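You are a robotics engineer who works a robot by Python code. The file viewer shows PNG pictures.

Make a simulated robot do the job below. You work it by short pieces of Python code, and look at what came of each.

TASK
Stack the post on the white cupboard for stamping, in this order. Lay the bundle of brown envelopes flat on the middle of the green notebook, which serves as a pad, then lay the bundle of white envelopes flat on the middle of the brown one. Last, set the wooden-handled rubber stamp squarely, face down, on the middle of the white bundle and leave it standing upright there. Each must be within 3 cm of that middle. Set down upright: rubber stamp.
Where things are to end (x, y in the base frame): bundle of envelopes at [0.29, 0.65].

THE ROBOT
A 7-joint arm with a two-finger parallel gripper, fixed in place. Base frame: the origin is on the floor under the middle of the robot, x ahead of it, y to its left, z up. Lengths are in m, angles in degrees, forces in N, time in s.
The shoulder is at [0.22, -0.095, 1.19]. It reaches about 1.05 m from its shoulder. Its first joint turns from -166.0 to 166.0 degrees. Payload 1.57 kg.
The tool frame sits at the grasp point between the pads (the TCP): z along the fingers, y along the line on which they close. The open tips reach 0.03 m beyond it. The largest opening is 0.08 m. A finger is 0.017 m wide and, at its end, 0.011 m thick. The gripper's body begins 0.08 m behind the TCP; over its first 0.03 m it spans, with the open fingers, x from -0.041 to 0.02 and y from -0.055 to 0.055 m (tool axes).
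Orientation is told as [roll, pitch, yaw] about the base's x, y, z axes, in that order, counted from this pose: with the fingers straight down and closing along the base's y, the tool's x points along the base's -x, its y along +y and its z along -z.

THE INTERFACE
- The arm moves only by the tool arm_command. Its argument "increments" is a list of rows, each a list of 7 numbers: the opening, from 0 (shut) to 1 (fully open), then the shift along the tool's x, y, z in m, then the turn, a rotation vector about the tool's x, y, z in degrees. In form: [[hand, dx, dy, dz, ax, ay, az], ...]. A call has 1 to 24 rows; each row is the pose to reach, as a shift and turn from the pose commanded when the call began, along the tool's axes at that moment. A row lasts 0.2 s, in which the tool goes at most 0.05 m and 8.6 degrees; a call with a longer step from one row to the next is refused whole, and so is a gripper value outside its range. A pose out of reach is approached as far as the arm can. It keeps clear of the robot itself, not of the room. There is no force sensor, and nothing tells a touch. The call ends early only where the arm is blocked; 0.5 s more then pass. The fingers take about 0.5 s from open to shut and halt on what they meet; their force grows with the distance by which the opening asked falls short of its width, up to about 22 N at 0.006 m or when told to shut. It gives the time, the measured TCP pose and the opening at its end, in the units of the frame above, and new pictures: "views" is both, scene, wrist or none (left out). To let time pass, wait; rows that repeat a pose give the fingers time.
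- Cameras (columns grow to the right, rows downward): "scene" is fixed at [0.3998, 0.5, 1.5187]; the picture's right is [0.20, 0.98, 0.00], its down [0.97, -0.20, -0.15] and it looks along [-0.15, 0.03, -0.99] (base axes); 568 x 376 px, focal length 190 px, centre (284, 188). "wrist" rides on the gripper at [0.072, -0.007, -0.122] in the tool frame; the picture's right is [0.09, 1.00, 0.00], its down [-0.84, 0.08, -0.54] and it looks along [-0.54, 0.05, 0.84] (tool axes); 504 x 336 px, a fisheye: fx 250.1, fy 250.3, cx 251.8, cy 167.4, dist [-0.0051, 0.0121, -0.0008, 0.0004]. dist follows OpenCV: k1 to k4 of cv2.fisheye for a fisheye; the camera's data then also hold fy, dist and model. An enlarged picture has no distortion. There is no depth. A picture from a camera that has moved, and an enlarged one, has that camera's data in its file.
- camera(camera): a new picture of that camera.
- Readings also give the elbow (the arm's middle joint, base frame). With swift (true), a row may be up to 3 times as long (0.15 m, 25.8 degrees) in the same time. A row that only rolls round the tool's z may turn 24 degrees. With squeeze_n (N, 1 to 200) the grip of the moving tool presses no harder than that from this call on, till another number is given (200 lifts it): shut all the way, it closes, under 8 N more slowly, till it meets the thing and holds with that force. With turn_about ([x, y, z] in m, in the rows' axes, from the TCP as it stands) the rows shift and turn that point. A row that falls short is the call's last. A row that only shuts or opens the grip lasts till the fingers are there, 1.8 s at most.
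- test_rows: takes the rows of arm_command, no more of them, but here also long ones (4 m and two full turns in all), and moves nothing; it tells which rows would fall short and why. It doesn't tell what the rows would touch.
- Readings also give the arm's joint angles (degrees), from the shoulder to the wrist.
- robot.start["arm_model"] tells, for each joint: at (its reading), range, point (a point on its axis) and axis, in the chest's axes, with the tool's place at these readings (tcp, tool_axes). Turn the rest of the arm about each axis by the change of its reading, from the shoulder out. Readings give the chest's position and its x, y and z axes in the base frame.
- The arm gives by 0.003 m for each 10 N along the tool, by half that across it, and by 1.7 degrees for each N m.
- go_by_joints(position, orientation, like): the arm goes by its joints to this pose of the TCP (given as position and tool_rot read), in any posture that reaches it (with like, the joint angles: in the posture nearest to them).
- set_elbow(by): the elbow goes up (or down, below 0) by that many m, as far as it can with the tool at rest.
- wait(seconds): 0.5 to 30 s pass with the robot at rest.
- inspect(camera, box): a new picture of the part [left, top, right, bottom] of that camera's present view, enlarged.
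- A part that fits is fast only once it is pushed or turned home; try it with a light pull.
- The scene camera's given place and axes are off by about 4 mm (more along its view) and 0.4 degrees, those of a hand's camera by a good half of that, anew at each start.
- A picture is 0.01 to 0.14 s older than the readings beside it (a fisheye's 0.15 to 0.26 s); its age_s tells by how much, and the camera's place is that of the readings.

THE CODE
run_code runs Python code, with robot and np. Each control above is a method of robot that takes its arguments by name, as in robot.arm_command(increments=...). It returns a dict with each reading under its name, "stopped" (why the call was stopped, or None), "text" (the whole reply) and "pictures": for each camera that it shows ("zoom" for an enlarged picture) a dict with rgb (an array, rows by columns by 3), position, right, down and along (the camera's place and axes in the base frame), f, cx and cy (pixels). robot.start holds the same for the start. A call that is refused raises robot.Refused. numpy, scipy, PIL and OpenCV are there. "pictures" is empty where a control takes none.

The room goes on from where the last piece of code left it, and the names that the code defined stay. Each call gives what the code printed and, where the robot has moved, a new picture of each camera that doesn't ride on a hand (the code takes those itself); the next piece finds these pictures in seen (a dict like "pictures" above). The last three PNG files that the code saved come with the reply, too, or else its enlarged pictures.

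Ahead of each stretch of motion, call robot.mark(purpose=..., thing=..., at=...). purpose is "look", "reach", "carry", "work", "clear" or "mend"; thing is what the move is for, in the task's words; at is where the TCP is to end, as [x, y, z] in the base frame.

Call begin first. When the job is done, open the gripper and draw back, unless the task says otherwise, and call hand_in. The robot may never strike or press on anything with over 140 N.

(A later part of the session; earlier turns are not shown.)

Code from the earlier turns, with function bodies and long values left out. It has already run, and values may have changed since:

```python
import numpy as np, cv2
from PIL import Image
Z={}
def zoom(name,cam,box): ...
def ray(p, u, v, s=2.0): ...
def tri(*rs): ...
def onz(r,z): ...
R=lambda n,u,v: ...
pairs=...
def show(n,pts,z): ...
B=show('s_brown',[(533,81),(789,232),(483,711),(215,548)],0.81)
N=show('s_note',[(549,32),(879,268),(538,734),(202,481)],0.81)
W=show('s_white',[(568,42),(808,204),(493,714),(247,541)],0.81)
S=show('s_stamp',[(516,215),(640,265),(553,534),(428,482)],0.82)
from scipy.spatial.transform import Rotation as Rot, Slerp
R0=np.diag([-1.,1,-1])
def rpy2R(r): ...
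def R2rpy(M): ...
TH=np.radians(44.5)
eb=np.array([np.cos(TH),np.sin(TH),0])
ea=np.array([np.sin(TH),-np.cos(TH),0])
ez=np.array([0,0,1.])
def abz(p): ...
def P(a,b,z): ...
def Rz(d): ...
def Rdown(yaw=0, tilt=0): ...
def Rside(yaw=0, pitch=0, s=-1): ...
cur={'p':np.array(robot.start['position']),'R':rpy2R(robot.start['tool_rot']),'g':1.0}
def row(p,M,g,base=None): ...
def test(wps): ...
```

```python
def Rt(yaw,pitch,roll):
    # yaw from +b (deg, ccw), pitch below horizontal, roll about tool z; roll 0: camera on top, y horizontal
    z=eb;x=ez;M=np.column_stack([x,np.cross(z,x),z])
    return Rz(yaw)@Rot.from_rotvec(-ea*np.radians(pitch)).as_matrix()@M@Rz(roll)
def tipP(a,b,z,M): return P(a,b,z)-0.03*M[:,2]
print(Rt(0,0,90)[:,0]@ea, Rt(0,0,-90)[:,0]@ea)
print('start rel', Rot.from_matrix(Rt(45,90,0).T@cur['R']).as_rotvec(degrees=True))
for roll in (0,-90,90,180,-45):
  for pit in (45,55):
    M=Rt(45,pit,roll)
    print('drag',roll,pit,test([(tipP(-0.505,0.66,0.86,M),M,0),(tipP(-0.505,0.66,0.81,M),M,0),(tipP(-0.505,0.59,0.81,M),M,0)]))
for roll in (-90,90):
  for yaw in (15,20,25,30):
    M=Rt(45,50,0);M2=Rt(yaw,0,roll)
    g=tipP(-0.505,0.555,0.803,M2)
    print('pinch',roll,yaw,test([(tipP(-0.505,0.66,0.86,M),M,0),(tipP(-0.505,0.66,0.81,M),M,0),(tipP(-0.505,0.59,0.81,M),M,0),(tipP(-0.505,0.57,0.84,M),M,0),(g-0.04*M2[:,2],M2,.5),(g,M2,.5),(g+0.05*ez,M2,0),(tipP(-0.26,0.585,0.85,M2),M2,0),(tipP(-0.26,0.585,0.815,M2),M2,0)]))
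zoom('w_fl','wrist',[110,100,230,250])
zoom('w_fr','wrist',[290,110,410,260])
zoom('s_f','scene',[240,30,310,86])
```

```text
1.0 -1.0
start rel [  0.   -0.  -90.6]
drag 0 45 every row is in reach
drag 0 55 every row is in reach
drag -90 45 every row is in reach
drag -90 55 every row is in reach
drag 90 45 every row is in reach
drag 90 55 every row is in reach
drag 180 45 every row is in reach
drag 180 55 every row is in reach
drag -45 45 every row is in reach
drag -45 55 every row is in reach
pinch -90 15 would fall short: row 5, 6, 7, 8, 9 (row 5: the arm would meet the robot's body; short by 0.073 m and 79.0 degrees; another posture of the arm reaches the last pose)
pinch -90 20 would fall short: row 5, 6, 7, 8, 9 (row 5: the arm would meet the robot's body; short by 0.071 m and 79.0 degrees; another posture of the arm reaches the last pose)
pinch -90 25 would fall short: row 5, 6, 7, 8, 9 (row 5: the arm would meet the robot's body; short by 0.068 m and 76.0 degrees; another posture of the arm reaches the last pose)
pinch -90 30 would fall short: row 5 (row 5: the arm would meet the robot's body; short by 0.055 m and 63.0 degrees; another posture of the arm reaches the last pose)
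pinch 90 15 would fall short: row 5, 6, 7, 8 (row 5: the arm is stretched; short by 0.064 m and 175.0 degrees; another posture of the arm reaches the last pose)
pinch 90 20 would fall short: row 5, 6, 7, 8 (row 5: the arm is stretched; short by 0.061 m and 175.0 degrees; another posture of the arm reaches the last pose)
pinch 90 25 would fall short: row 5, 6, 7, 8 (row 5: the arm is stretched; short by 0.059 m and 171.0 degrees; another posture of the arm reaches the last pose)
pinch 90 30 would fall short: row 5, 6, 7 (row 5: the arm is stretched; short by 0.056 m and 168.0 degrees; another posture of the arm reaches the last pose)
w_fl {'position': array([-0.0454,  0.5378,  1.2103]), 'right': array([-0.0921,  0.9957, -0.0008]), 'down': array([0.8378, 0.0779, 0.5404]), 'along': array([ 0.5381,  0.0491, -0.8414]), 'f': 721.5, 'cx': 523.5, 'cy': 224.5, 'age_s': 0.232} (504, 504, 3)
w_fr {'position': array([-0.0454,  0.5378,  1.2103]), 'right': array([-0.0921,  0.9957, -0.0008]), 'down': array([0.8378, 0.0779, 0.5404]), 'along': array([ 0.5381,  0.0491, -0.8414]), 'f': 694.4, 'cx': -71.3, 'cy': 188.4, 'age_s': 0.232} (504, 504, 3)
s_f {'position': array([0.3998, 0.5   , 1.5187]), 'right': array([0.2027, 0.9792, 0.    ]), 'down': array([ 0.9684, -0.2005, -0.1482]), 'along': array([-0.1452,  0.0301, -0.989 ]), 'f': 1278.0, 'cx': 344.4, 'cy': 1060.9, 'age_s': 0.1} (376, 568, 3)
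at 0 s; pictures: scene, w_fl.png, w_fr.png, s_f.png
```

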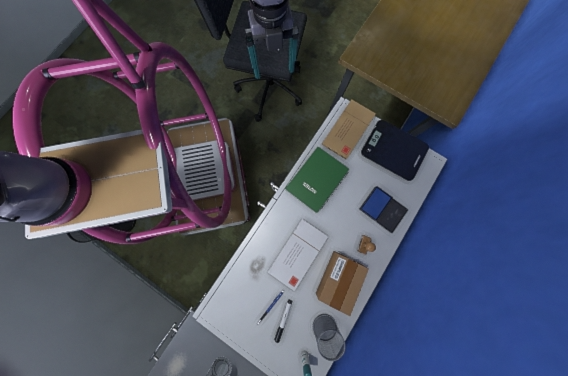

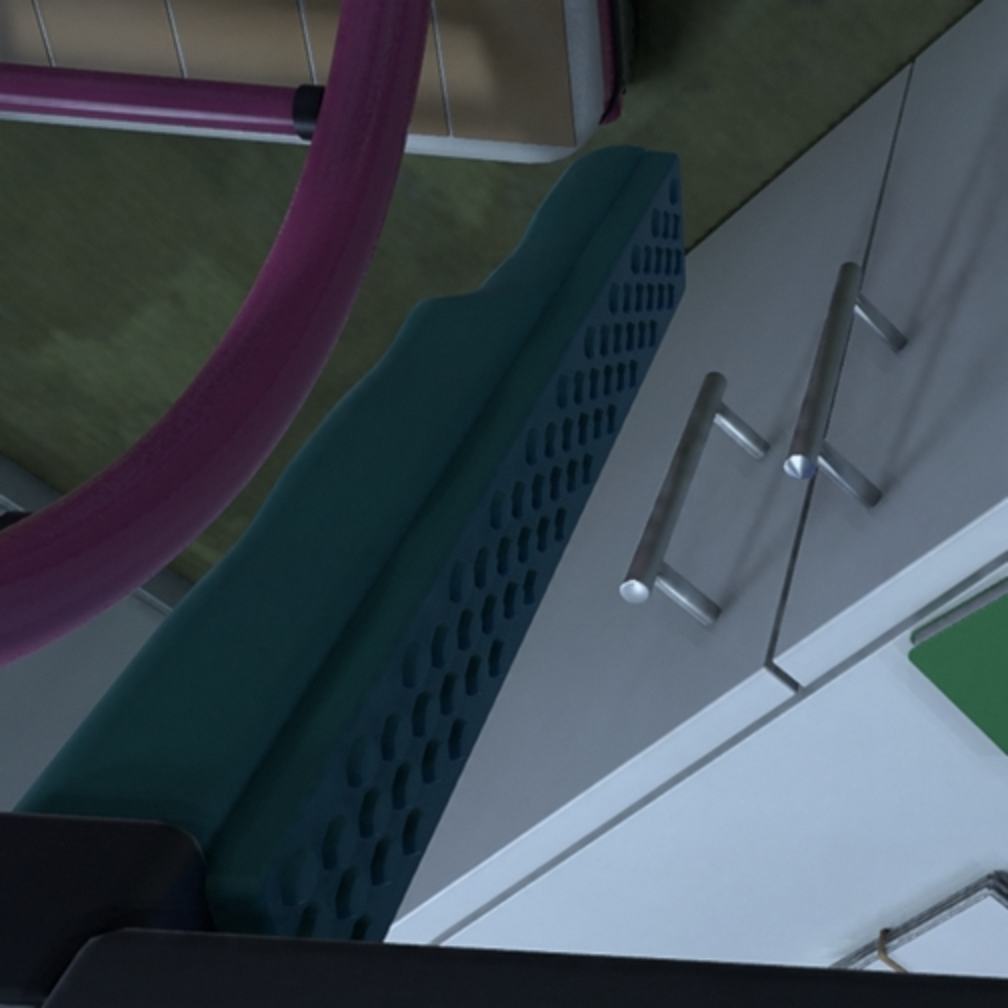

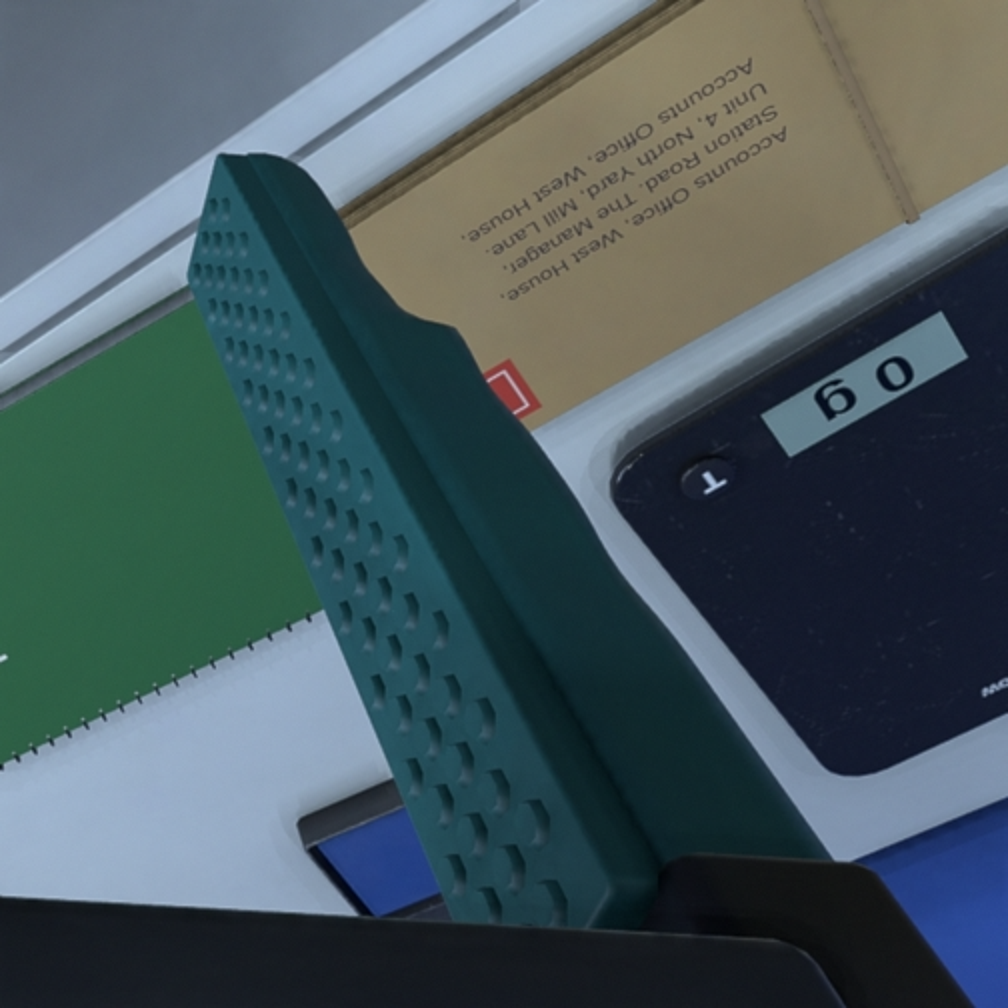

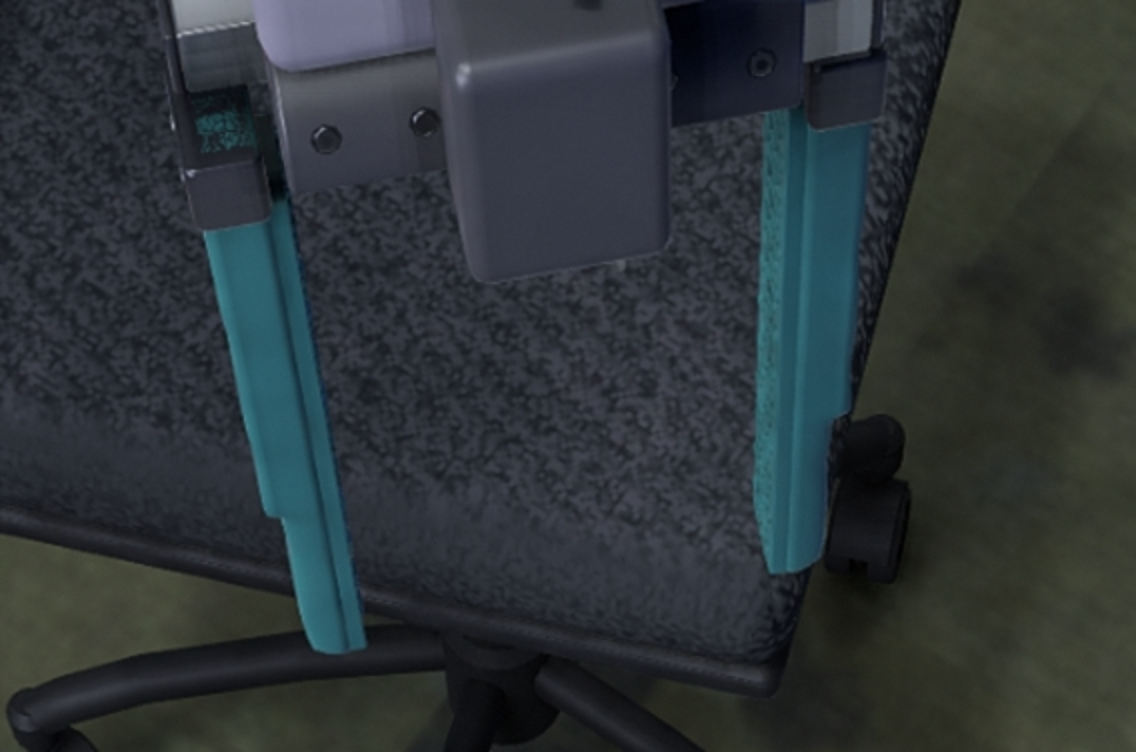

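```python
def totool(p,base=None):
    base=base or cur
    return base['R'].T@(p-base['p'])
def hit_tool(n,u,v,ax,val):
    o,d=R(n,u,v);o=totool(o);d=cur['R'].T@d
    return o+d*(val-o[ax])/d[ax]
for uv in [(218,154),(248,154),(275,156),(320,190),(352,238),(412,316),(455,326),(520,420),(610,560),(670,645),(830,858),(660,870),(610,885)]:
    print(uv,hit_tool('w_fr',*uv,0,0.0085))
print('far',hit_tool('w_fr',187,275,1,0.04),hit_tool('w_fr',218,154,1,0.04),hit_tool('w_fl',678,155,1,-0.04),hit_tool('w_fl',686,285,1,-0.04))
for uv in [(678,155),(645,150),(600,150),(560,182),(482,289),(418,302),(300,450),(20,805)]:
    print(uv,hit_tool('w_fl',*uv,0,0.0085))
am=robot.start['arm_model']
q0=np.array(am['at']);pts=np.array(am['point']);axs=np.array(am['axis']);axs/=np.linalg.norm(axs,axis=1)[:,None]
rng=np.array(am['range']);Cp=np.array(robot.start['chest position']);CR=np.array(robot.start['chest axes']).T
def fk(q,full=False):
    M=np.eye(3);t=np.zeros(3);A=[];Q=[]
    for i in range(7):
        A.append(CR@M@axs[i]);Q.append(Cp+CR@(M@pts[i]+t))
        r=Rot.from_rotvec(axs[i]*np.radians(q[i]-q0[i])).as_matrix()
        t=t+M@(pts[i]-r@pts[i]);M=M@r
    p=Cp+CR@(M@np.array(am['tcp'])+t);Rr=CR@M@np.array(am['tool_axes']).T
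    return (p,Rr,np.array(A),np.array(Q)) if full else (p,Rr)
def ik(p,M,q,it=100,w=None):
    q=np.array(q,float)
    for _ in range(it):
        pp,RR,A,Q=fk(q,True)
        e=np.r_[p-pp,0.3*Rot.from_matrix(M@RR.T).as_rotvec()]
        if np.linalg.norm(e)<2e-4: break
        J=np.vstack([np.cross(A,pp-Q).T,0.3*A.T])
        dq=J.T@np.linalg.solve(J@J.T+1e-4*np.eye(6),e)
        m=np.abs(dq).max()
        if m>0.2:dq*=0.2/m
        q=np.clip(q+np.degrees(dq),rng[:,0],rng[:,1])
    return q,np.linalg.norm(e)
print(fk(q0))
rs=np.random.RandomState(0)
def sols(p,M,n=40):
    out=[]
    for _ in range(n):
        s=rs.uniform(rng[:,0],rng[:,1]);s[:4]=q0[:4]+rs.randn(4)*[15,15,30,10]
        q,e=ik(p,M,s)
        if e<5e-4: out.append(q)
    return out
for roll in(-90,90):
    M2=Rt(25,0,roll);g=tipP(-0.505,0.555,0.803,M2)
    print(roll)
    for q in sorted(sols(g,M2,24),key=lambda q:q[2]): print(np.round(q),fk(q,True)[3][3])
M=Rt(45,50,0)
for q in sorted(sols(tipP(-0.505,0.59,0.81,M),M,12),key=lambda q:q[2]): print(np.round(q),fk(q,True)[3][3])
```

```text
(218, 154) [0.0085 0.0425 0.0371]
(248, 154) [0.0085 0.0464 0.038 ]
(275, 156) [0.0085 0.0499 0.0381]
(320, 190) [0.0085 0.0529 0.0288]
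(352, 238) [0.0085 0.053  0.0163]
(412, 316) [ 0.0085  0.0539 -0.0007]
(455, 326) [ 0.0085  0.0579 -0.0021]
(520, 420) [ 0.0085  0.0577 -0.0187]
(610, 560) [ 0.0085  0.057  -0.0382]
(670, 645) [ 0.0085  0.057  -0.0476]
(830, 858) [ 0.0085  0.0577 -0.0661]
(660, 870) [ 0.0085  0.0461 -0.0678]
(610, 885) [ 0.0085  0.0424 -0.0692]
far [-0.0047  0.04    0.0297] [0.0117 0.04   0.0294] [ 0.0174 -0.04    0.0151] [ 0.0027 -0.04    0.0158]
(678, 155) [ 0.0085 -0.0451  0.0368]
(645, 150) [ 0.0085 -0.049   0.0375]
(600, 150) [ 0.0085 -0.0539  0.0363]
(560, 182) [ 0.0085 -0.0556  0.0264]
(482, 289) [ 0.0085 -0.0555  0.0003]
(418, 302) [ 0.0085 -0.0602 -0.0033]
(300, 450) [ 0.0085 -0.0601 -0.0283]
(20, 805) [ 0.0085 -0.0597 -0.0649]
(array([0.0277, 0.5445, 1.0896]), array([[-1.    , -0.0001,  0.    ],
       [-0.0001,  1.    ,  0.0001],
       [ 0.    ,  0.0001, -1.    ]]))
-90
[-141.  112.  -65.   54.  -76.   39. -116.] [-0.0634  0.1848  1.0127]
[-138.  108.  -56.   54.  -89.   45. -115.] [-0.0607  0.2006  1.0354]
[-128.   99.  -30.   54.   92.  -63.   93.] [-0.0264  0.2503  1.0896]
[-128.   99.  -30.   54. -122.   63. -121.] [-0.0262  0.2505  1.0896]
[-124.   97.  -22.   54. -131.   68. -124.] [-0.0088  0.2651  1.1005]
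[-122.   96.  -17.   54.   83.  -71.   93.] [0.0015 0.2725 1.1051]
[-121.   96.  -15.   54. -139.   73. -128.] [0.0082 0.277  1.1072]
[-117.   95.   -7.   54. -147.   77. -132.] [0.0275 0.2882 1.1114]
[-117.   95.   -6.   54.   76.  -78.   91.] [0.0314 0.2902 1.1121]
[-116.   95.   -5.   54.   75.  -79.   91.] [0.0343 0.2917 1.1123]
[-105.   96.   18.   54.   59.  -89.   86.] [0.0976 0.3146 1.1044]
[-99.  99.  31.  54.  49. -94.  81.] [0.1343 0.32   1.0875]
[-98. 100.  34.  54.  47. -94.  79.] [0.1413 0.3203 1.0832]
[ -95.  102.   40.   54.  164.   96. -161.] [0.1557 0.3199 1.0723]
[-85. 118.  78.  54.   4. -93.  54.] [0.2157 0.2862 0.9783]
[-85. 118.  78.  54.   4. -93.  54.] [0.2157 0.2862 0.9783]
90
[-140.  110.  -62.   54.  120.  -41.  -94.] [-0.0631  0.1904  1.0213]
[-137.  106.  -52.   54.  110.  -48.  -90.] [-0.0577  0.2089  1.0465]
[-124.   96.  -20.   54.   85.  -70.  -87.] [-0.0047  0.2683  1.1029]
[-124.   97.  -20.   54. -133.   70.   55.] [-0.0043  0.2685  1.1027]
[-122.   96.  -17.   54.   83.  -71.  -87.] [0.0019 0.2729 1.1054]
[-122.   96.  -16.   54. -137.   72.   53.] [0.004  0.2742 1.106 ]
[-119.   95.  -10.   54.   79.  -75.  -88.] [0.0193 0.2837 1.1103]
[-118.   95.   -9.   54. -145.   76.   49.] [0.0229 0.2857 1.1109]
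[-116.   95.   -5.   54. -149.   78.   47.] [0.0327 0.2909 1.1123]
[-109.   95.    9.   54. -164.   86.   39.] [0.0723 0.3074 1.1107]
[-109.   95.    9.   54. -164.   86.   39.] [0.0723 0.3074 1.1107]
[-106.   96.   15.   54.   61.  -88.  -93.] [0.0889 0.3125 1.1072]
[-106.   96.   17.   54.   60.  -89.  -94.] [0.094  0.3138 1.1059]
[-104.   97.   21.   54.   57.  -90.  -95.] [0.105  0.3162 1.1019]
[ -97.  100.   35.   54.   46.  -95. -101.] [0.1438 0.3204 1.0816]
[-95. 102.  40.  54. 164.  96.  19.] [0.1558 0.3199 1.0725]
[-95. 102.  40.  54. 164.  96.  19.] [0.1558 0.3199 1.0725]
[-95. 102.  40.  54. 164.  96.  19.] [0.1558 0.3199 1.0725]
[-93. 104.  46.  54. 158.  96.  15.] [0.1708 0.318  1.059 ]
[-92. 105.  49.  54. 155.  97.  13.] [0.1768 0.3166 1.0528]
[-87. 112.  64.  54. 140.  96.   4.] [0.2035 0.3036 1.0138]
[-125.   86.  -50.   62.  -78.  -26.  -36.] [-0.0043  0.2788  1.1944]
[-119.   80.  -34.   62.   76.   15.  135.] [0.0324 0.2964 1.2309]
[-115.   78.  -26.   62. -113.  -10.  -31.] [0.0533 0.3043 1.2434]
[-112.   77.  -19.   62.   36.    6.  166.] [0.0728 0.3107 1.2518]
[-110.   76.  -16.   62. -164.   -5.    9.] [0.0823 0.3136 1.2546]
[-110.   76.  -15.   62.   12.    5. -172.] [0.0829 0.3137 1.2548]
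[-107.   76.  -10.   62.  -28.    5. -136.] [0.0978 0.3179 1.2582]
[-87.  80.  33.  62.  87. -31.  91.] [0.2239 0.3389 1.2327]
[ -79.   87.   52.   62. -125.   44. -115.] [0.2712 0.3381 1.1895]
[ -74.   97.   73.   62. -142.   57. -128.] [0.303  0.3283 1.1255]
[-75. 118. 112.  62.  49. -76.  67.] [0.2865 0.2917 0.9995]
at 0 s; pictures: none, as the robot has not moved
```

```python
def reach(p,M):
    t=test([(p,M,.5)])
    return 'ok' if 'every row' in t else ('other' if 'another posture' in t else 'NO '+t[-90:])
qA=np.array([-116,95,-5,54,75,-79,91.])
for nm,a,b,z in [('white pre',-0.03,0.51,0.803),('white pinch',-0.03,0.555,0.803),('white pinch',0.01,0.555,0.803),('place',-0.265,0.585,0.815),('place back',-0.265,0.54,0.815)]:
    for yaw in (-45,-30,-15,0,20):
        M=Rt(yaw,0,-90);p=tipP(a,b,z,M)
        q,e=ik(p,M,qA)
        print(nm,a,yaw,np.round(q),round(e,4),reach(p,M))
for yaw in (20,25,30,35):
  for pit in (30,40,50):
    M=Rt(yaw,pit,0)
    o=[]
    for b in (0.66,0.59):
        q,e=ik(tipP(-0.505,b,0.81,M),M,[-112,80,-5,55,90,-30,140]);o.append((np.round(q),round(e,4)))
    print(yaw,pit,*o)
```

```text
white pre -0.03 -45 [-109.   85.   -4.   92.  143. -105.  119.] 0.0 other
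white pre -0.03 -30 [-112.   85.   -5.  103.  128. -101.  128.] 0.0 other
white pre -0.03 -15 [-115.   86.   -8.  111.  114. -101.  140.] 0.0 other
white pre -0.03 0 [-118.   90.  -13.  119.  103. -105.  154.] 0.0 other
white pre -0.03 20 [-130.  101.  -26.  124.   93. -107.  172.] 0.0181 NO  from here; it does with the tool turned by [14.0, -6.0, 0.0] degrees about the base axes)
white pinch -0.03 -45 [-105.   86.   -5.   88.  139. -105.  116.] 0.0001 other
white pinch -0.03 -30 [-108.   85.   -6.   99.  123. -100.  125.] 0.0 other
white pinch -0.03 -15 [-111.   86.  -10.  108.  109. -100.  137.] 0.0 other
white pinch -0.03 0 [-113.   89.  -15.  116.   97. -104.  151.] 0.0001 other
white pinch -0.03 20 [-112.   95.  -22.  121.   88. -122.  172.] 0.0066 NO rom here; it does with the tool turned by [10.0, -5.0, -11.0] degrees about the base axes)
white pinch 0.01 -45 [-104.   85.   -6.   94.  136. -102.  119.] 0.0002 other
white pinch 0.01 -30 [-107.   85.   -8.  104.  121.  -99.  129.] 0.0 other
white pinch 0.01 -15 [-110.   87.  -12.  113.  107.  -99.  142.] 0.0 other
white pinch 0.01 0 [-113.   91.  -17.  119.   96. -105.  157.] 0.0 other
white pinch 0.01 20 [-116.  101.  -26.  123.   90. -121.  172.] 0.0474 NO rom here; it does with the tool turned by [10.0, -5.0, -11.0] degrees about the base axes)
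place -0.265 -45 [-108.  114.   25.    8.  128. -139.   86.] 0.0036 ok
place -0.265 -30 [-110.   94.    1.   53.  132. -115.   96.] 0.0 other
place -0.265 -15 [-111.   88.   -2.   72.  115. -104.  103.] 0.0 other
place -0.265 0 [-112.   85.   -5.   85.   98.  -98.  113.] 0.0001 other
place -0.265 20 [-113.   84.  -12.   97.   77.  -98.  130.] 0.0 other
place back -0.265 -45 [-111.  103.    4.   31.  154. -137.   99.] 0.0 ok
place back -0.265 -30 [-114.   92.    1.   58.  137. -117.  100.] 0.0 other
place back -0.265 -15 [-115.   87.   -1.   75.  120. -106.  106.] 0.0 other
place back -0.265 0 [-116.   84.   -4.   88.  103. -101.  116.] 0.0 other
place back -0.265 20 [-117.   84.  -11.  101.   82. -102.  132.] 0.0 other
20 30 (array([-108.,   87.,   -6.,   46.,   97.,  -37.,  133.]), np.float64(0.0)) (array([-114.,   83.,   -8.,   58.,   94.,  -41.,  146.]), np.float64(0.0))
20 40 (array([-102.,   86.,    5.,   42.,  110.,  -38.,  110.]), np.float64(0.0)) (array([-109.,   80.,   -0.,   56.,  106.,  -38.,  125.]), np.float64(0.0))
20 50 (array([-98.,  89.,  20.,  32., 124., -46.,  87.]), np.float64(0.0001)) (array([-102.,   81.,   12.,   50.,  119.,  -42.,  104.]), np.float64(0.0))
25 30 (array([-108.,   86.,   -9.,   51.,   87.,  -31.,  140.]), np.float64(0.0)) (array([-115.,   81.,  -11.,   62.,   84.,  -36.,  152.]), np.float64(0.0))
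25 40 (array([-102.,   84.,    3.,   47.,  104.,  -31.,  111.]), np.float64(0.0)) (array([-109.,   79.,   -2.,   59.,   98.,  -31.,  128.]), np.float64(0.0002))
25 50 (array([-96.,  87.,  20.,  37., 121., -41.,  84.]), np.float64(0.0001)) (array([-101.,   79.,   11.,   54.,  115.,  -37.,  101.]), np.float64(0.0))
30 30 (array([-109.,   84.,  -12.,   54.,   73.,  -26.,  151.]), np.float64(0.0)) (array([-115.,   80.,  -13.,   65.,   70.,  -32.,  161.]), np.float64(0.0))
30 40 (array([-102.,   83.,   -0.,   50.,   98.,  -24.,  113.]), np.float64(0.0)) (array([-110.,   78.,   -5.,   63.,   88.,  -25.,  133.]), np.float64(0.0002))
30 50 (array([-94.,  85.,  20.,  41., 118., -35.,  81.]), np.float64(0.0)) (array([-101.,   78.,   11.,   57.,  111.,  -31.,   99.]), np.float64(0.0))
35 30 (array([-106.,   83.,  -10.,   57.,   56.,  -25.,  161.]), np.float64(0.0)) (array([-112.,   79.,  -10.,   68.,   57.,  -32.,  169.]), np.float64(0.0))
35 40 (array([-103.,   82.,   -5.,   53.,   89.,  -16.,  118.]), np.float64(0.0)) (array([-110.,   77.,   -8.,   65.,   74.,  -20.,  142.]), np.float64(0.0))
35 50 (array([-93.,  84.,  21.,  44., 116., -31.,  76.]), np.float64(0.0)) (array([-100.,   77.,   10.,   59.,  108.,  -26.,   96.]), np.float64(0.0))
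at 0 s; pictures: scene
```

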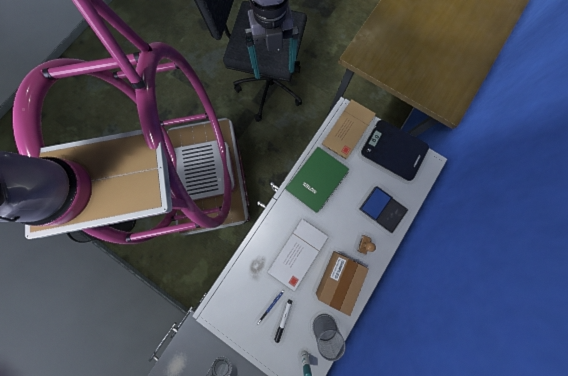

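```python
Md=Rt(25,38,0)
ph=tipP(-0.507,0.655,0.865,Md)
qh,e=ik(ph,Md,[-104,80,-3,50,98,-31,120]);print(qh,e)
for s in np.linspace(0,1,11):
    p,M,A,Q=fk(q0+(qh-q0)*s,True)
    print(round(s,1),'tip',p+0.03*M[:,2],'abz',abz(p+0.03*M[:,2]),'z',M[:,2],'wrist',Q[5],'elbow',Q[3])
print(R2rpy(Md),ph)
```

```text
[-103.6303   77.3586    0.4256   53.8601  101.846   -30.8787  115.7933] 4.20558887206858e-05
0.0 tip [0.0277 0.5445 1.0596] abz [-0.369   0.4014  1.0596] z [ 0.      0.0001 -1.    ] wrist [0.0276 0.5445 1.3146] elbow [0.1269 0.2114 1.486 ]
0.1 tip [-0.0119  0.5835  1.0378] abz [-0.4245  0.4005  1.0378] z [-0.1507  0.0931 -0.9842] wrist [0.0265 0.5598 1.2888] elbow [0.1236 0.2289 1.4656]
0.2 tip [-0.0434  0.6258  1.0222] abz [-0.4768  0.4077  1.0222] z [-0.2724  0.2041 -0.9403] wrist [0.026  0.5738 1.262 ] elbow [0.1209 0.2451 1.4442]
0.3 tip [-0.064   0.6701  1.0109] abz [-0.5228  0.424   1.0109] z [-0.3533  0.3281 -0.8761] wrist [0.026  0.5864 1.2343] elbow [0.1187 0.2601 1.4218]
0.4 tip [-0.0716  0.7142  1.0014] abz [-0.5596  0.4495  1.0014] z [-0.3856  0.4573 -0.8014] wrist [0.0266 0.5976 1.2058] elbow [0.1171 0.2738 1.3985]
0.5 tip [-0.0655  0.7555  0.991 ] abz [-0.5848  0.4829  0.991 ] z [-0.366   0.581  -0.7269] wrist [0.0278 0.6074 1.1765] elbow [0.116  0.2861 1.3745]
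0.6 tip [-0.046   0.7909  0.9774] abz [-0.5964  0.5215  0.9774] z [-0.2965  0.6876 -0.6627] wrist [0.0295 0.6156 1.1465] elbow [0.1154 0.297  1.3497]
0.7 tip [-0.0152  0.8174  0.9587] abz [-0.5937  0.5621  0.9587] z [-0.1845  0.7653 -0.6167] wrist [0.0318 0.6223 1.116 ] elbow [0.1154 0.3064 1.3243]
0.8 tip [0.0239 0.8323 0.9336] abz [-0.5769  0.6004  0.9336] z [-0.0417  0.8038 -0.5935] wrist [0.0345 0.6274 1.085 ] elbow [0.1158 0.3142 1.2984]
0.9 tip [0.0677 0.8337 0.9021] abz [-0.5472  0.6326  0.9021] z [ 0.1172  0.7958 -0.5941] wrist [0.0377 0.6308 1.0537] elbow [0.1167 0.3205 1.2721]
1.0 tip [0.1118 0.8207 0.865 ] abz [-0.507  0.655  0.865] z [ 0.2759  0.7381 -0.6156] wrist [0.0415 0.6325 1.0221] elbow [0.1181 0.3253 1.2455]
[   0.    52.  -110.5] [0.1035 0.7986 0.8835]
at 0 s; pictures: none, as the robot has not moved
```

```python
LOG=[]
def status(r):
    p=np.array(r['position']);M=rpy2R(r['tool_rot'])
    cur['r']=r
    LOG.append((cur['p'].copy(),cur['R'].copy(),r))
    print('t',r['time_s'],'stopped',r['stopped'],'gap',r['finger_gap'],'q',r['joint angles'])
    print(' tip abz',abz(p+0.03*M[:,2]),'err abz',abz(p-cur['p']),'rot err',Rot.from_matrix(cur['R'].T@M).as_rotvec(degrees=True),'fk-cmd',abz(fk(np.array(r['joint angles']))[0]-cur['p']))
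def pic(name,cam):
    p=robot.camera(camera=cam)['pictures'][cam];Z[name]=p
    Image.fromarray(p['rgb']).resize((p['rgb'].shape[1]*2,p['rgb'].shape[0]*2),Image.BICUBIC).save(name+'.png')
    return p
robot.mark(purpose='reach',thing='bundle of brown envelopes',at=[float(x) for x in tipP(-0.507,0.655,0.812,Md)])
r=robot.go_by_joints(position=[float(x) for x in ph],orientation=[float(x) for x in R2rpy(Md)],like=[float(x) for x in qh])
cur['p']=ph.copy();cur['R']=Md.copy()
status(r);print(r['text'])
p=pic('w1','wrist');print(totool(p['position']))
```

```text
t 3.8 stopped None gap 0.0802 q [-103.0, 76.9, 1.8, 54.7, 100.1, -31.3, 116.4]
 tip abz [-0.5069  0.6538  0.8652] err abz [ 0.0002 -0.0011  0.0003] rot err [ 0.1361 -0.1998 -0.1853] fk-cmd [ 0.0011 -0.0015  0.001 ]
time_s: 3.8
position: [0.1029, 0.7977, 0.8838]
tool_rot: [0.1, 51.8, -110.2]
finger_gap: 0.0802
joint angles: [-103.0, 76.9, 1.8, 54.7, 100.1, -31.3, 116.4]
elbow: [0.1248, 0.3268, 1.2503]
chest position: [0.2209, 0.0009, 1.1894]
chest axes: [[1.0, 0.0, -0.0005], [0.0, 1.0, -0.0011], [0.0005, 0.0011, 1.0]]
[ 0.072  -0.0053 -0.1223]
at 4 s; pictures: scene, w1.png
```

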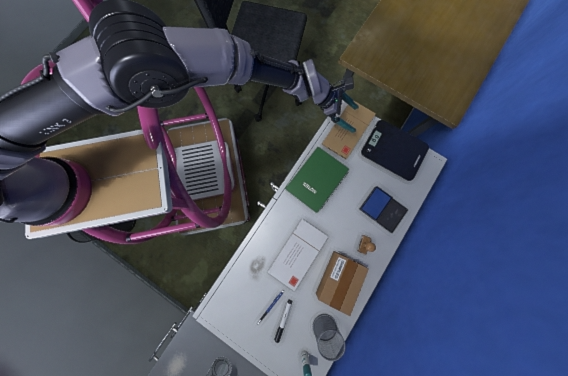

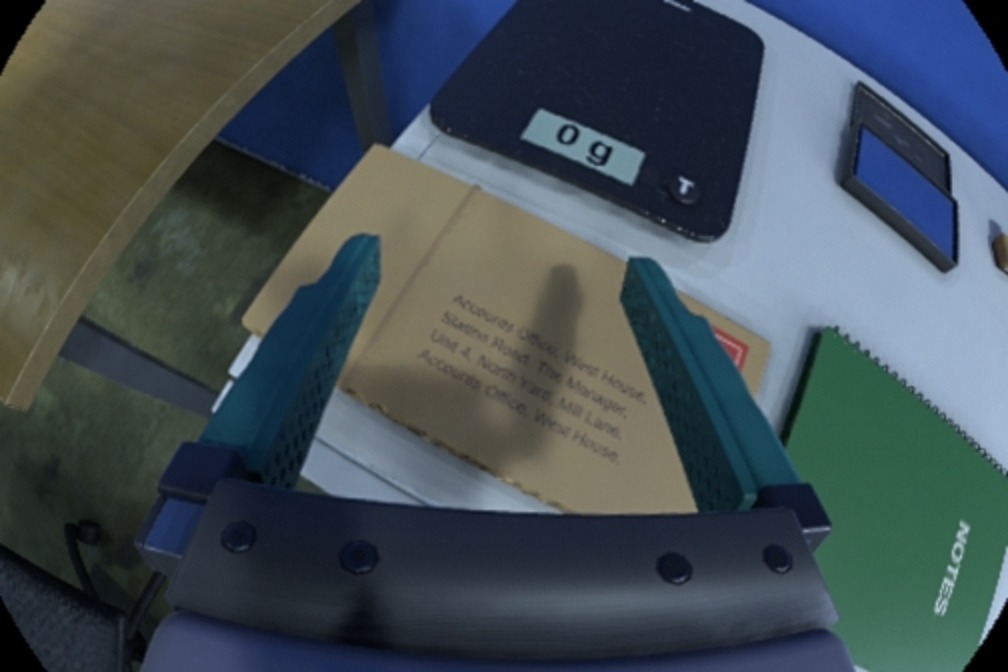

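```python
zoom('w1a','wrist',[105,55,265,215])
zoom('w1b','wrist',[240,40,420,220])
zoom('w1c','wrist',[370,150,500,330])
```

```text
w1a {'position': array([0.0804, 0.7517, 1.0155]), 'right': array([ 0.9546, -0.2892,  0.0724]), 'down': array([-0.2522, -0.9128, -0.3214]), 'along': array([ 0.159 ,  0.2885, -0.9442]), 'f': 646.2, 'cx': 467.2, 'cy': 359.9, 'age_s': 0.234} (504, 504, 3)
w1b {'position': array([0.0804, 0.7517, 1.0155]), 'right': array([ 0.9546, -0.2892,  0.0724]), 'down': array([-0.2522, -0.9128, -0.3214]), 'along': array([ 0.159 ,  0.2885, -0.9442]), 'f': 534.0, 'cx': 27.3, 'cy': 364.4, 'age_s': 0.234} (504, 504, 3)
w1c {'position': array([0.0804, 0.7517, 1.0155]), 'right': array([ 0.9546, -0.2892,  0.0724]), 'down': array([-0.2522, -0.9128, -0.3214]), 'along': array([ 0.159 ,  0.2885, -0.9442]), 'f': 224.0, 'cx': 23.6, 'cy': 23.6, 'age_s': 0.234} (504, 504, 3)
at 4 s; pictures: w1a.png, w1b.png, w1c.png
```

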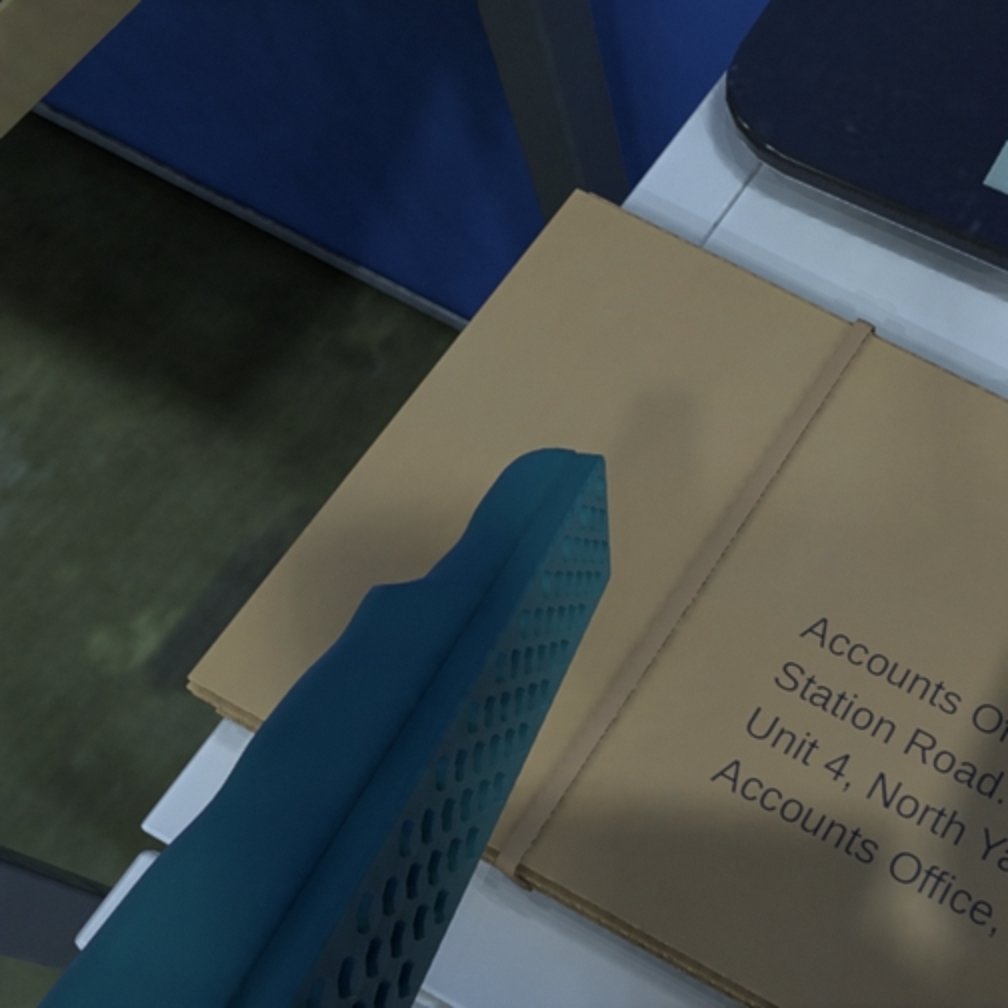

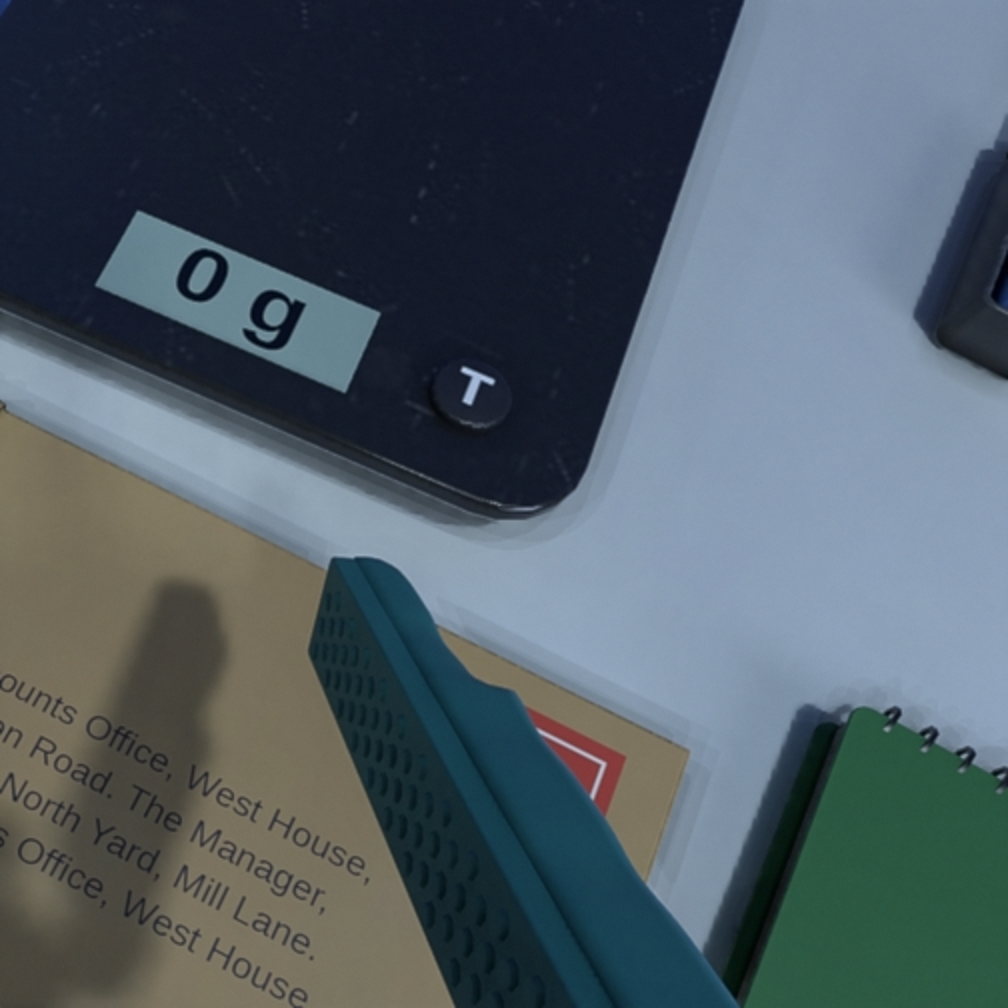

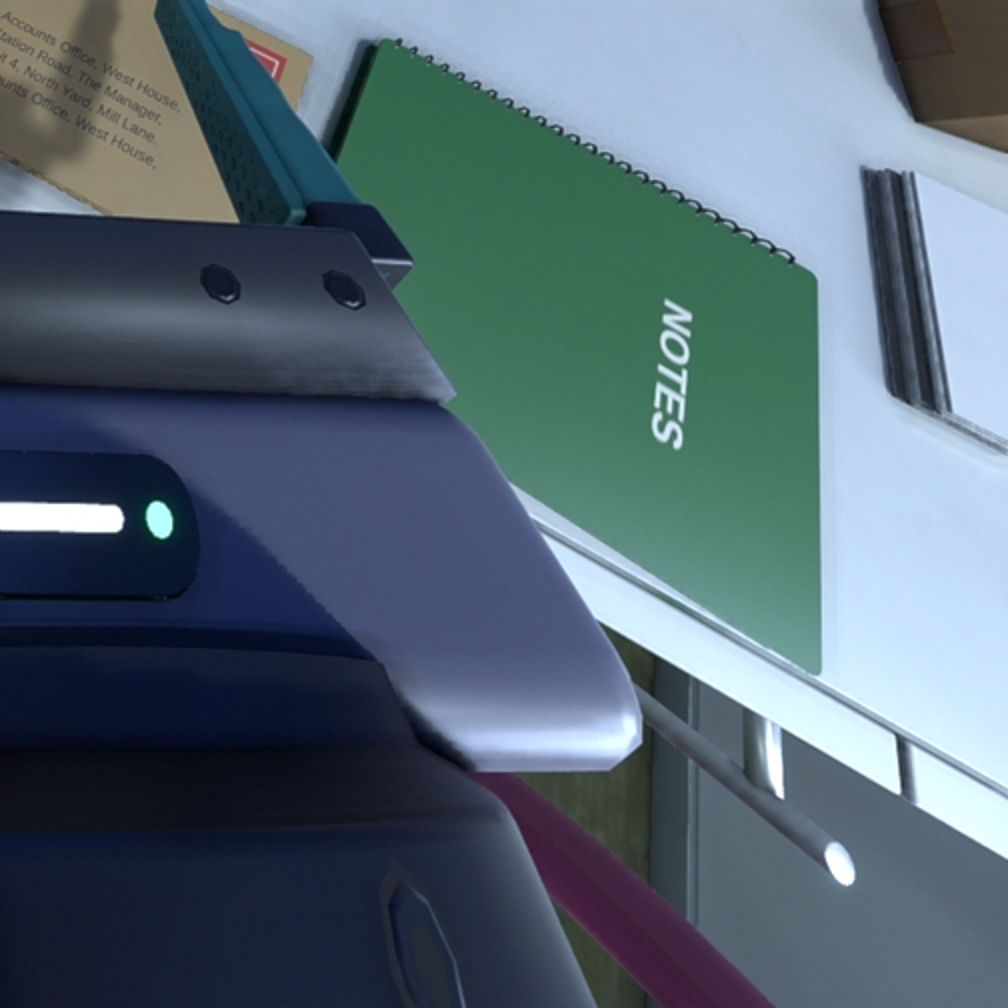

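```python
zoom('s1','scene',[300,75,395,138])
```

```text
s1 {'position': array([0.3998, 0.5   , 1.5187]), 'right': array([0.2027, 0.9792, 0.    ]), 'down': array([ 0.9684, -0.2005, -0.1482]), 'along': array([-0.1452,  0.0301, -0.989 ]), 'f': 1136.0, 'cx': -95.0, 'cy': 674.4, 'age_s': 0.07} (376, 568, 3)
at 4 s; pictures: s1.png
```

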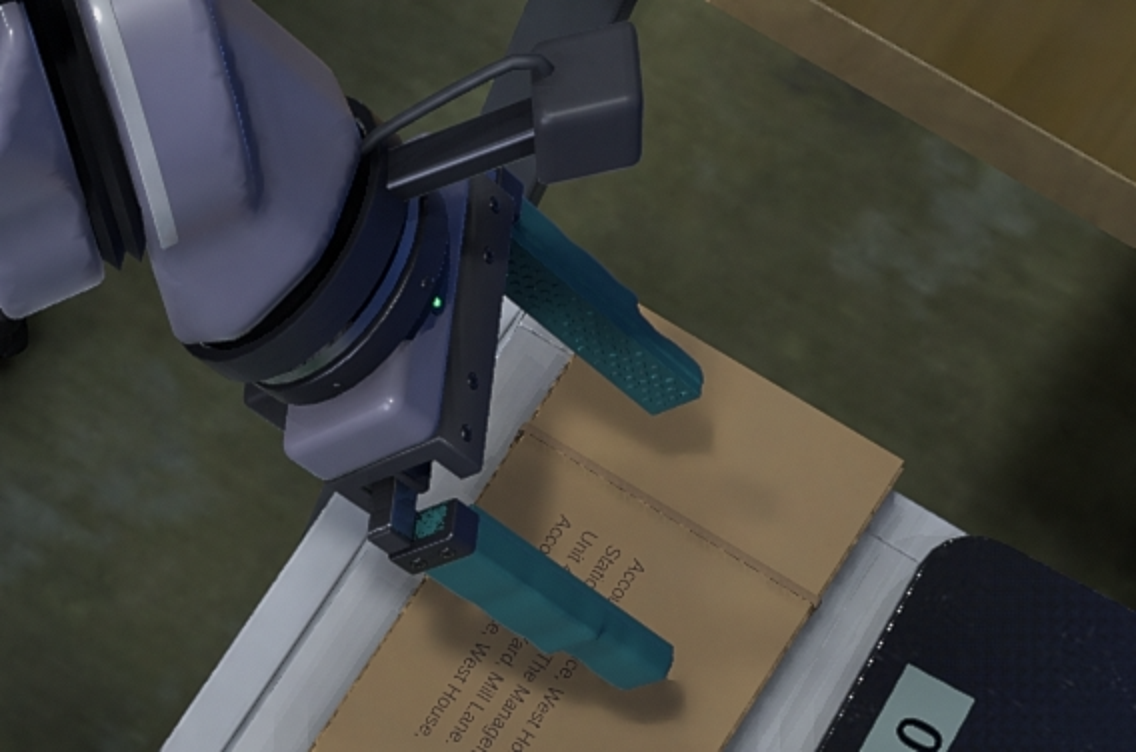

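```python
from scipy.optimize import least_squares
VIEW={}  # picture name -> pose id
POSE={0:(np.array(robot.start['position']),rpy2R(robot.start['tool_rot'])),1:(np.array(r['position']),rpy2R(r['tool_rot']))}
for n in('w_brown','w_note','w_fl','w_fr','s_f','s_grip'):VIEW[n]=0
for n in('w1','w1a','w1b','w1c','s1'):VIEW[n]=1
OBS={
'bff':[('s_brown',533,81),('w_brown',550,308),('w1a',188,680)],
'bfb':[('s_brown',789,232),('w_brown',632,530),('w1a',579,189)],
'bnb':[('s_brown',483,711),('w1b',689,750)],
'bandb':[('s_brown',711,360),('w_brown',484,614),('w1a',866,322)],
'bandf':[('s_brown',452,204),('w_brown',390,412),('w1a',505,868)],
'door':[('s_brown',419,55),('w_brown',481,213),('w1a',76,944)],
'topc':[('s_brown',467,73),('w_brown',506,257),('w1a',142,827)],
'lcd1':[('s_brown',793,415),('w_brown',506,682),('w1b',95,287)],
'lcd2':[('s_brown',854,446),('w_brown',524,714),('w1b',137,210)],
'lcd3':[('s_brown',779,584),('w_brown',393,787),('w1b',381,312)],
'lcd4':[('s_brown',718,552),('w_brown',373,757),('w1b',346,393)],
'red':[('s_brown',482,674),('w_brown',213,750),('w1b',625,757)],
'n1':[('s_note',202,481),('w_note',120,492),('w1c',823,679)],
'n2':[('s_note',538,734),('w_note',364,733),('w1c',818,273)],
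'n3':[('s_note',879,268),('w1b',853,703)],
'wf':[('s_white',568,42),('w_note',209,741),('w1c',951,412)],
'wb':[('s_white',808,204),('w1c',915,172)],
'door2':[('s_note',81,566),('w_fl',773,661),('w1c',901,802)],
}
# fingertip corners: (sx,sy)
FOBS=[((1,-1),('w1a',604,455)),((-1,-1),('w1a',610,576)),((1,1),('w1b',331,558)),((-1,1),('w1b',309,653)),
((1,-1),('s1',702,397)),((-1,-1),('s1',655,415)),((-1,-1),('s_f',366,646)),((-1,1),('s_f',770,572)),((1,1),('s_f',752,500))]
CAL={}
def cray(n,u,v,c=None):
    c=c or CAL
    o,d=R(n,u,v)
    if n[0]=='s':
        return o+c['st'],Rot.from_rotvec(c['sr']).apply(d)
    k=VIEW[n];M=POSE[k][1];dp=c['dp'].get(k,np.zeros(6))
    o=o+M@c['wt'];d=Rot.from_rotvec(M@c['wr']).apply(d)
    Q=Rot.from_rotvec(dp[3:]);return POSE[k][0]+dp[:3]+Q.apply(o-POSE[k][0]),Q.apply(d)
def ba(verbose=True):
    names=list(OBS);ks=sorted(POSE)
    X0=np.array([tri(*[R(*o) for o in OBS[n]])[0] for n in names])
    def unpack(x):
        c={'st':x[0:3],'sr':x[3:6],'wt':x[6:9],'wr':x[9:12],'fin':x[12:16]}
        c['dp']={k:x[16+6*i:22+6*i] for i,k in enumerate(ks)}
        return c,x[16+6*len(ks):].reshape(-1,3)
    def ang(n,u,v,X,c):
        o,d=cray(n,u,v,c);w=X-o;w=w/np.linalg.norm(w)
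        return np.cross(d,w)*Z[n]['f']*2/1.8
    def res(x):
        c,X=unpack(x)
        rr=[c['st']/0.004,c['sr']/np.radians(0.35),c['wt']/0.002,c['wr']/np.radians(0.22),c['fin']/0.001]
        for k in ks: rr+=[c['dp'][k][:3]/0.0007,c['dp'][k][3:]/np.radians(0.12)]
        for n,Xi in zip(names,X):
            for o in OBS[n]: rr.append(ang(*o,Xi,c))
        for (sx,sy),o in FOBS:
            k=VIEW[o[0]];p,M=POSE[k];f=c['fin'];dp=c['dp'][k]
            if o[0][0]=='w':
                # hand camera and finger move together
                pc=np.array(Z[o[0]]['position'])
                t=np.array([f[0]+sx*(0.0085+f[1]),sy*(0.0401+f[2]),0.03+f[3]])
                Mc=np.column_stack([Z[o[0]]['right'],Z[o[0]]['down'],Z[o[0]]['along']])
                Xf=p+M@t+(pc-p-M@np.array([0.072,-0.007,-0.122]))
                Xf=p+dp[:3]+Rot.from_rotvec(dp[3:]).apply(Xf-p)
                rr.append(ang(*o,Xf,c)*0.4)
            else:
                t=np.array([f[0]+sx*(0.0085+f[1]),sy*(0.0401+f[2]),0.03+f[3]])
                rr.append(ang(*o,p+dp[:3]+Rot.from_rotvec(dp[3:]).apply(M@t),c)*0.6)
        return np.concatenate(rr)
    x0=np.r_[np.zeros(16+6*len(ks)),X0.ravel()]
    s=least_squares(res,x0,loss='soft_l1',x_scale=0.001)
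    c,X=unpack(s.x);CAL.update(c)
    cov=np.linalg.inv(s.jac.T@s.jac);sd=np.sqrt(np.diag(cov))[16+6*len(ks):].reshape(-1,3)
    if verbose:
        print('cost',s.cost,'st',c['st'],'sr',np.degrees(c['sr']),'wt',c['wt'],'wr',np.degrees(c['wr']),'fin',c['fin'])
        for k in ks: print(k,c['dp'][k][:3],np.degrees(c['dp'][k][3:]))
        for n,Xi,sdi in zip(names,X,sd): print(n,abz(Xi),'sdz %.4f'%sdi[2],[round(float(np.linalg.norm(ang(*o,Xi,c))*1.8),1) for o in OBS[n]])
    return dict(zip(names,X))
PT=ba()
for k,n in((0,'w_brown'),(1,'w1')):
    print(POSE[k][1].T@(Z[n]['position']-POSE[k][0]),POSE[k][1].T@Z[n]['along'],POSE[k][1].T@Z[n]['right'])
```

```text
cost 62.082906240269914 st [ 0.0012 -0.0014 -0.0054] sr [-0.3038 -0.1279  0.3154] wt [-0.0033  0.0006  0.0053] wr [-0.1476 -0.228   0.209 ] fin [-0.0002 -0.0005  0.0001 -0.001 ]
0 [ 0.0002 -0.0001  0.0004] [ 0.0145 -0.0623 -0.0158]
1 [-0.0002  0.0002 -0.0003] [ 0.0155  0.0117 -0.039 ]
bff [-0.6056  0.5993  0.8101] sdz 0.0026 [0.8, 1.6, 0.4]
bfb [-0.6036  0.7079  0.8143] sdz 0.0024 [0.3, 1.0, 0.4]
bnb [-0.3864  0.7099  0.8145] sdz 0.0021 [1.0, 0.6]
bandb [-0.5452  0.7098  0.8145] sdz 0.0023 [1.5, 1.6, 1.0]
bandf [-0.5454  0.5983  0.8113] sdz 0.0025 [4.0, 0.2, 1.0]
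door [-0.6009  0.5568  0.7968] sdz 0.0025 [0.2, 0.5, 0.3]
topc [-0.6027  0.5766  0.7994] sdz 0.0026 [1.1, 0.4, 0.5]
lcd1 [-0.5399  0.7437  0.8192] sdz 0.0022 [0.2, 2.0, 0.7]
lcd2 [-0.5416  0.7676  0.8192] sdz 0.0022 [0.3, 0.3, 0.3]
lcd3 [-0.4821  0.7714  0.8192] sdz 0.0021 [0.4, 1.1, 0.2]
lcd4 [-0.4805  0.7476  0.8192] sdz 0.0021 [0.0, 0.5, 0.2]
red [-0.3979  0.702   0.8145] sdz 0.0021 [1.0, 51.3, 1.1]
n1 [-0.1567  0.5807  0.8117] sdz 0.0024 [0.6, 0.5, 1.7]
n2 [-0.1483  0.7279  0.8136] sdz 0.0026 [0.9, 0.8, 1.9]
n3 [-0.3575  0.7392  0.8125] sdz 0.0021 [0.9, 0.6]
wf [-0.0993  0.6954  0.8128] sdz 0.0027 [1.5, 2.0, 1.5]
wb [-0.1001  0.8048  0.8132] sdz 0.0031 [0.1, 0.3]
door2 [-0.1078  0.5602  0.7982] sdz 0.0026 [1.2, 0.9, 0.9]
[ 0.0737 -0.0081 -0.1219] [-0.5382  0.0482  0.8414] [0.0904 0.9959 0.0008]
[ 0.072  -0.005  -0.1215] [-0.5406  0.0481  0.8399] [0.0929 0.9957 0.0027]
at 4 s; pictures: none, as the robot has not moved
```

```python
OBS['red']=[('s_brown',482,674),('w1b',625,757)]
PT=ba(False)
def seg(p0,M0,p1,M1,g0,g1,n,ease=True):
    sl=Slerp([0,1],Rot.from_matrix([M0,M1]));out=[]
    for i in range(1,n+1):
        s=i/n
        u=(0.5*s+0.5*(3*s*s-2*s**3)) if ease else s
        out.append((p0+(p1-p0)*u,sl(u).as_matrix(),g0+(g1-g0)*s))
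    return out
def check(W):
    p,M=cur['p'],cur['R'];mx=[0,0]
    for w in W:
        mx[0]=max(mx[0],np.linalg.norm(w[0]-p));mx[1]=max(mx[1],np.degrees(Rot.from_matrix(M.T@w[1]).magnitude()));p,M=w[0],w[1]
    return len(W),mx
def go(W,**kw):
    assert len(W)<=24
    r=robot.arm_command(increments=[row(*w) for w in W],views='none',**kw)
    cur['p'],cur['R'],cur['g']=np.array(W[-1][0]),np.array(W[-1][1]),W[-1][2]
    status(r)
    if r['stopped'] or 'short' in r['text']: print(r['text'])
    return r
def newpose(*names):
    k=max(POSE)+1;r=cur['r'];POSE[k]=(np.array(r['position']),rpy2R(r['tool_rot']))
    for n in names: VIEW[n]=k
    return k
def lowP(a,b,z,M): return P(a,b,z)-M@np.array([-0.0085,0,0.03])
p1=lowP(-0.495,0.659,0.821,Md)
W=seg(cur['p'],cur['R'],p1,Md,1,0,5)
W=[(w[0],w[1],g) for w,g in zip(W,[0.6,0.2,0,0,0])]
print(check(W),test(W))
robot.mark(purpose='reach',thing='bundle of brown envelopes',at=[float(x) for x in lowP(-0.495,0.659,0.812,Md)])
r=go(W)
newpose('w2a','w2b','s2')
zoom('w2a','wrist',[70,30,270,230]);zoom('w2b','wrist',[240,10,440,210]);zoom('s2','scene',[300,85,395,148])
```

```text
(5, [np.float64(0.009806767322872254), np.float64(8.13046311512549e-15)]) every row is in reach
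t 5.2 stopped None gap 0.0 q [-102.8, 80.7, 0.2, 52.4, 97.4, -30.0, 119.8]
 tip abz [-0.4974  0.6652  0.8285] err abz [-0.0002  0.0014  0.0008] rot err [-0.0787 -0.1     0.0616] fk-cmd [ 0.0011 -0.0007  0.0019]
w2a {'position': array([0.0944, 0.7523, 0.9792]), 'right': array([ 0.9525, -0.296 ,  0.0722]), 'down': array([-0.2582, -0.9098, -0.3248]), 'along': array([ 0.1618,  0.2907, -0.943 ]), 'f': 457.1, 'cx': 466.5, 'cy': 356.3, 'age_s': 0.236} (504, 504, 3)
w2b {'position': array([0.0944, 0.7523, 0.9792]), 'right': array([ 0.9525, -0.296 ,  0.0722]), 'down': array([-0.2582, -0.9098, -0.3248]), 'along': array([ 0.1618,  0.2907, -0.943 ]), 'f': 424.7, 'cx': 23.0, 'cy': 407.1, 'age_s': 0.236} (504, 504, 3)
s2 {'position': array([0.3998, 0.5   , 1.5187]), 'right': array([0.2027, 0.9792, 0.    ]), 'down': array([ 0.9684, -0.2005, -0.1482]), 'along': array([-0.1452,  0.0301, -0.989 ]), 'f': 1136.0, 'cx': -95.0, 'cy': 614.7, 'age_s': 0.105} (376, 568, 3)
at 5 s; pictures: scene, w2a.png, w2b.png, s2.png
```

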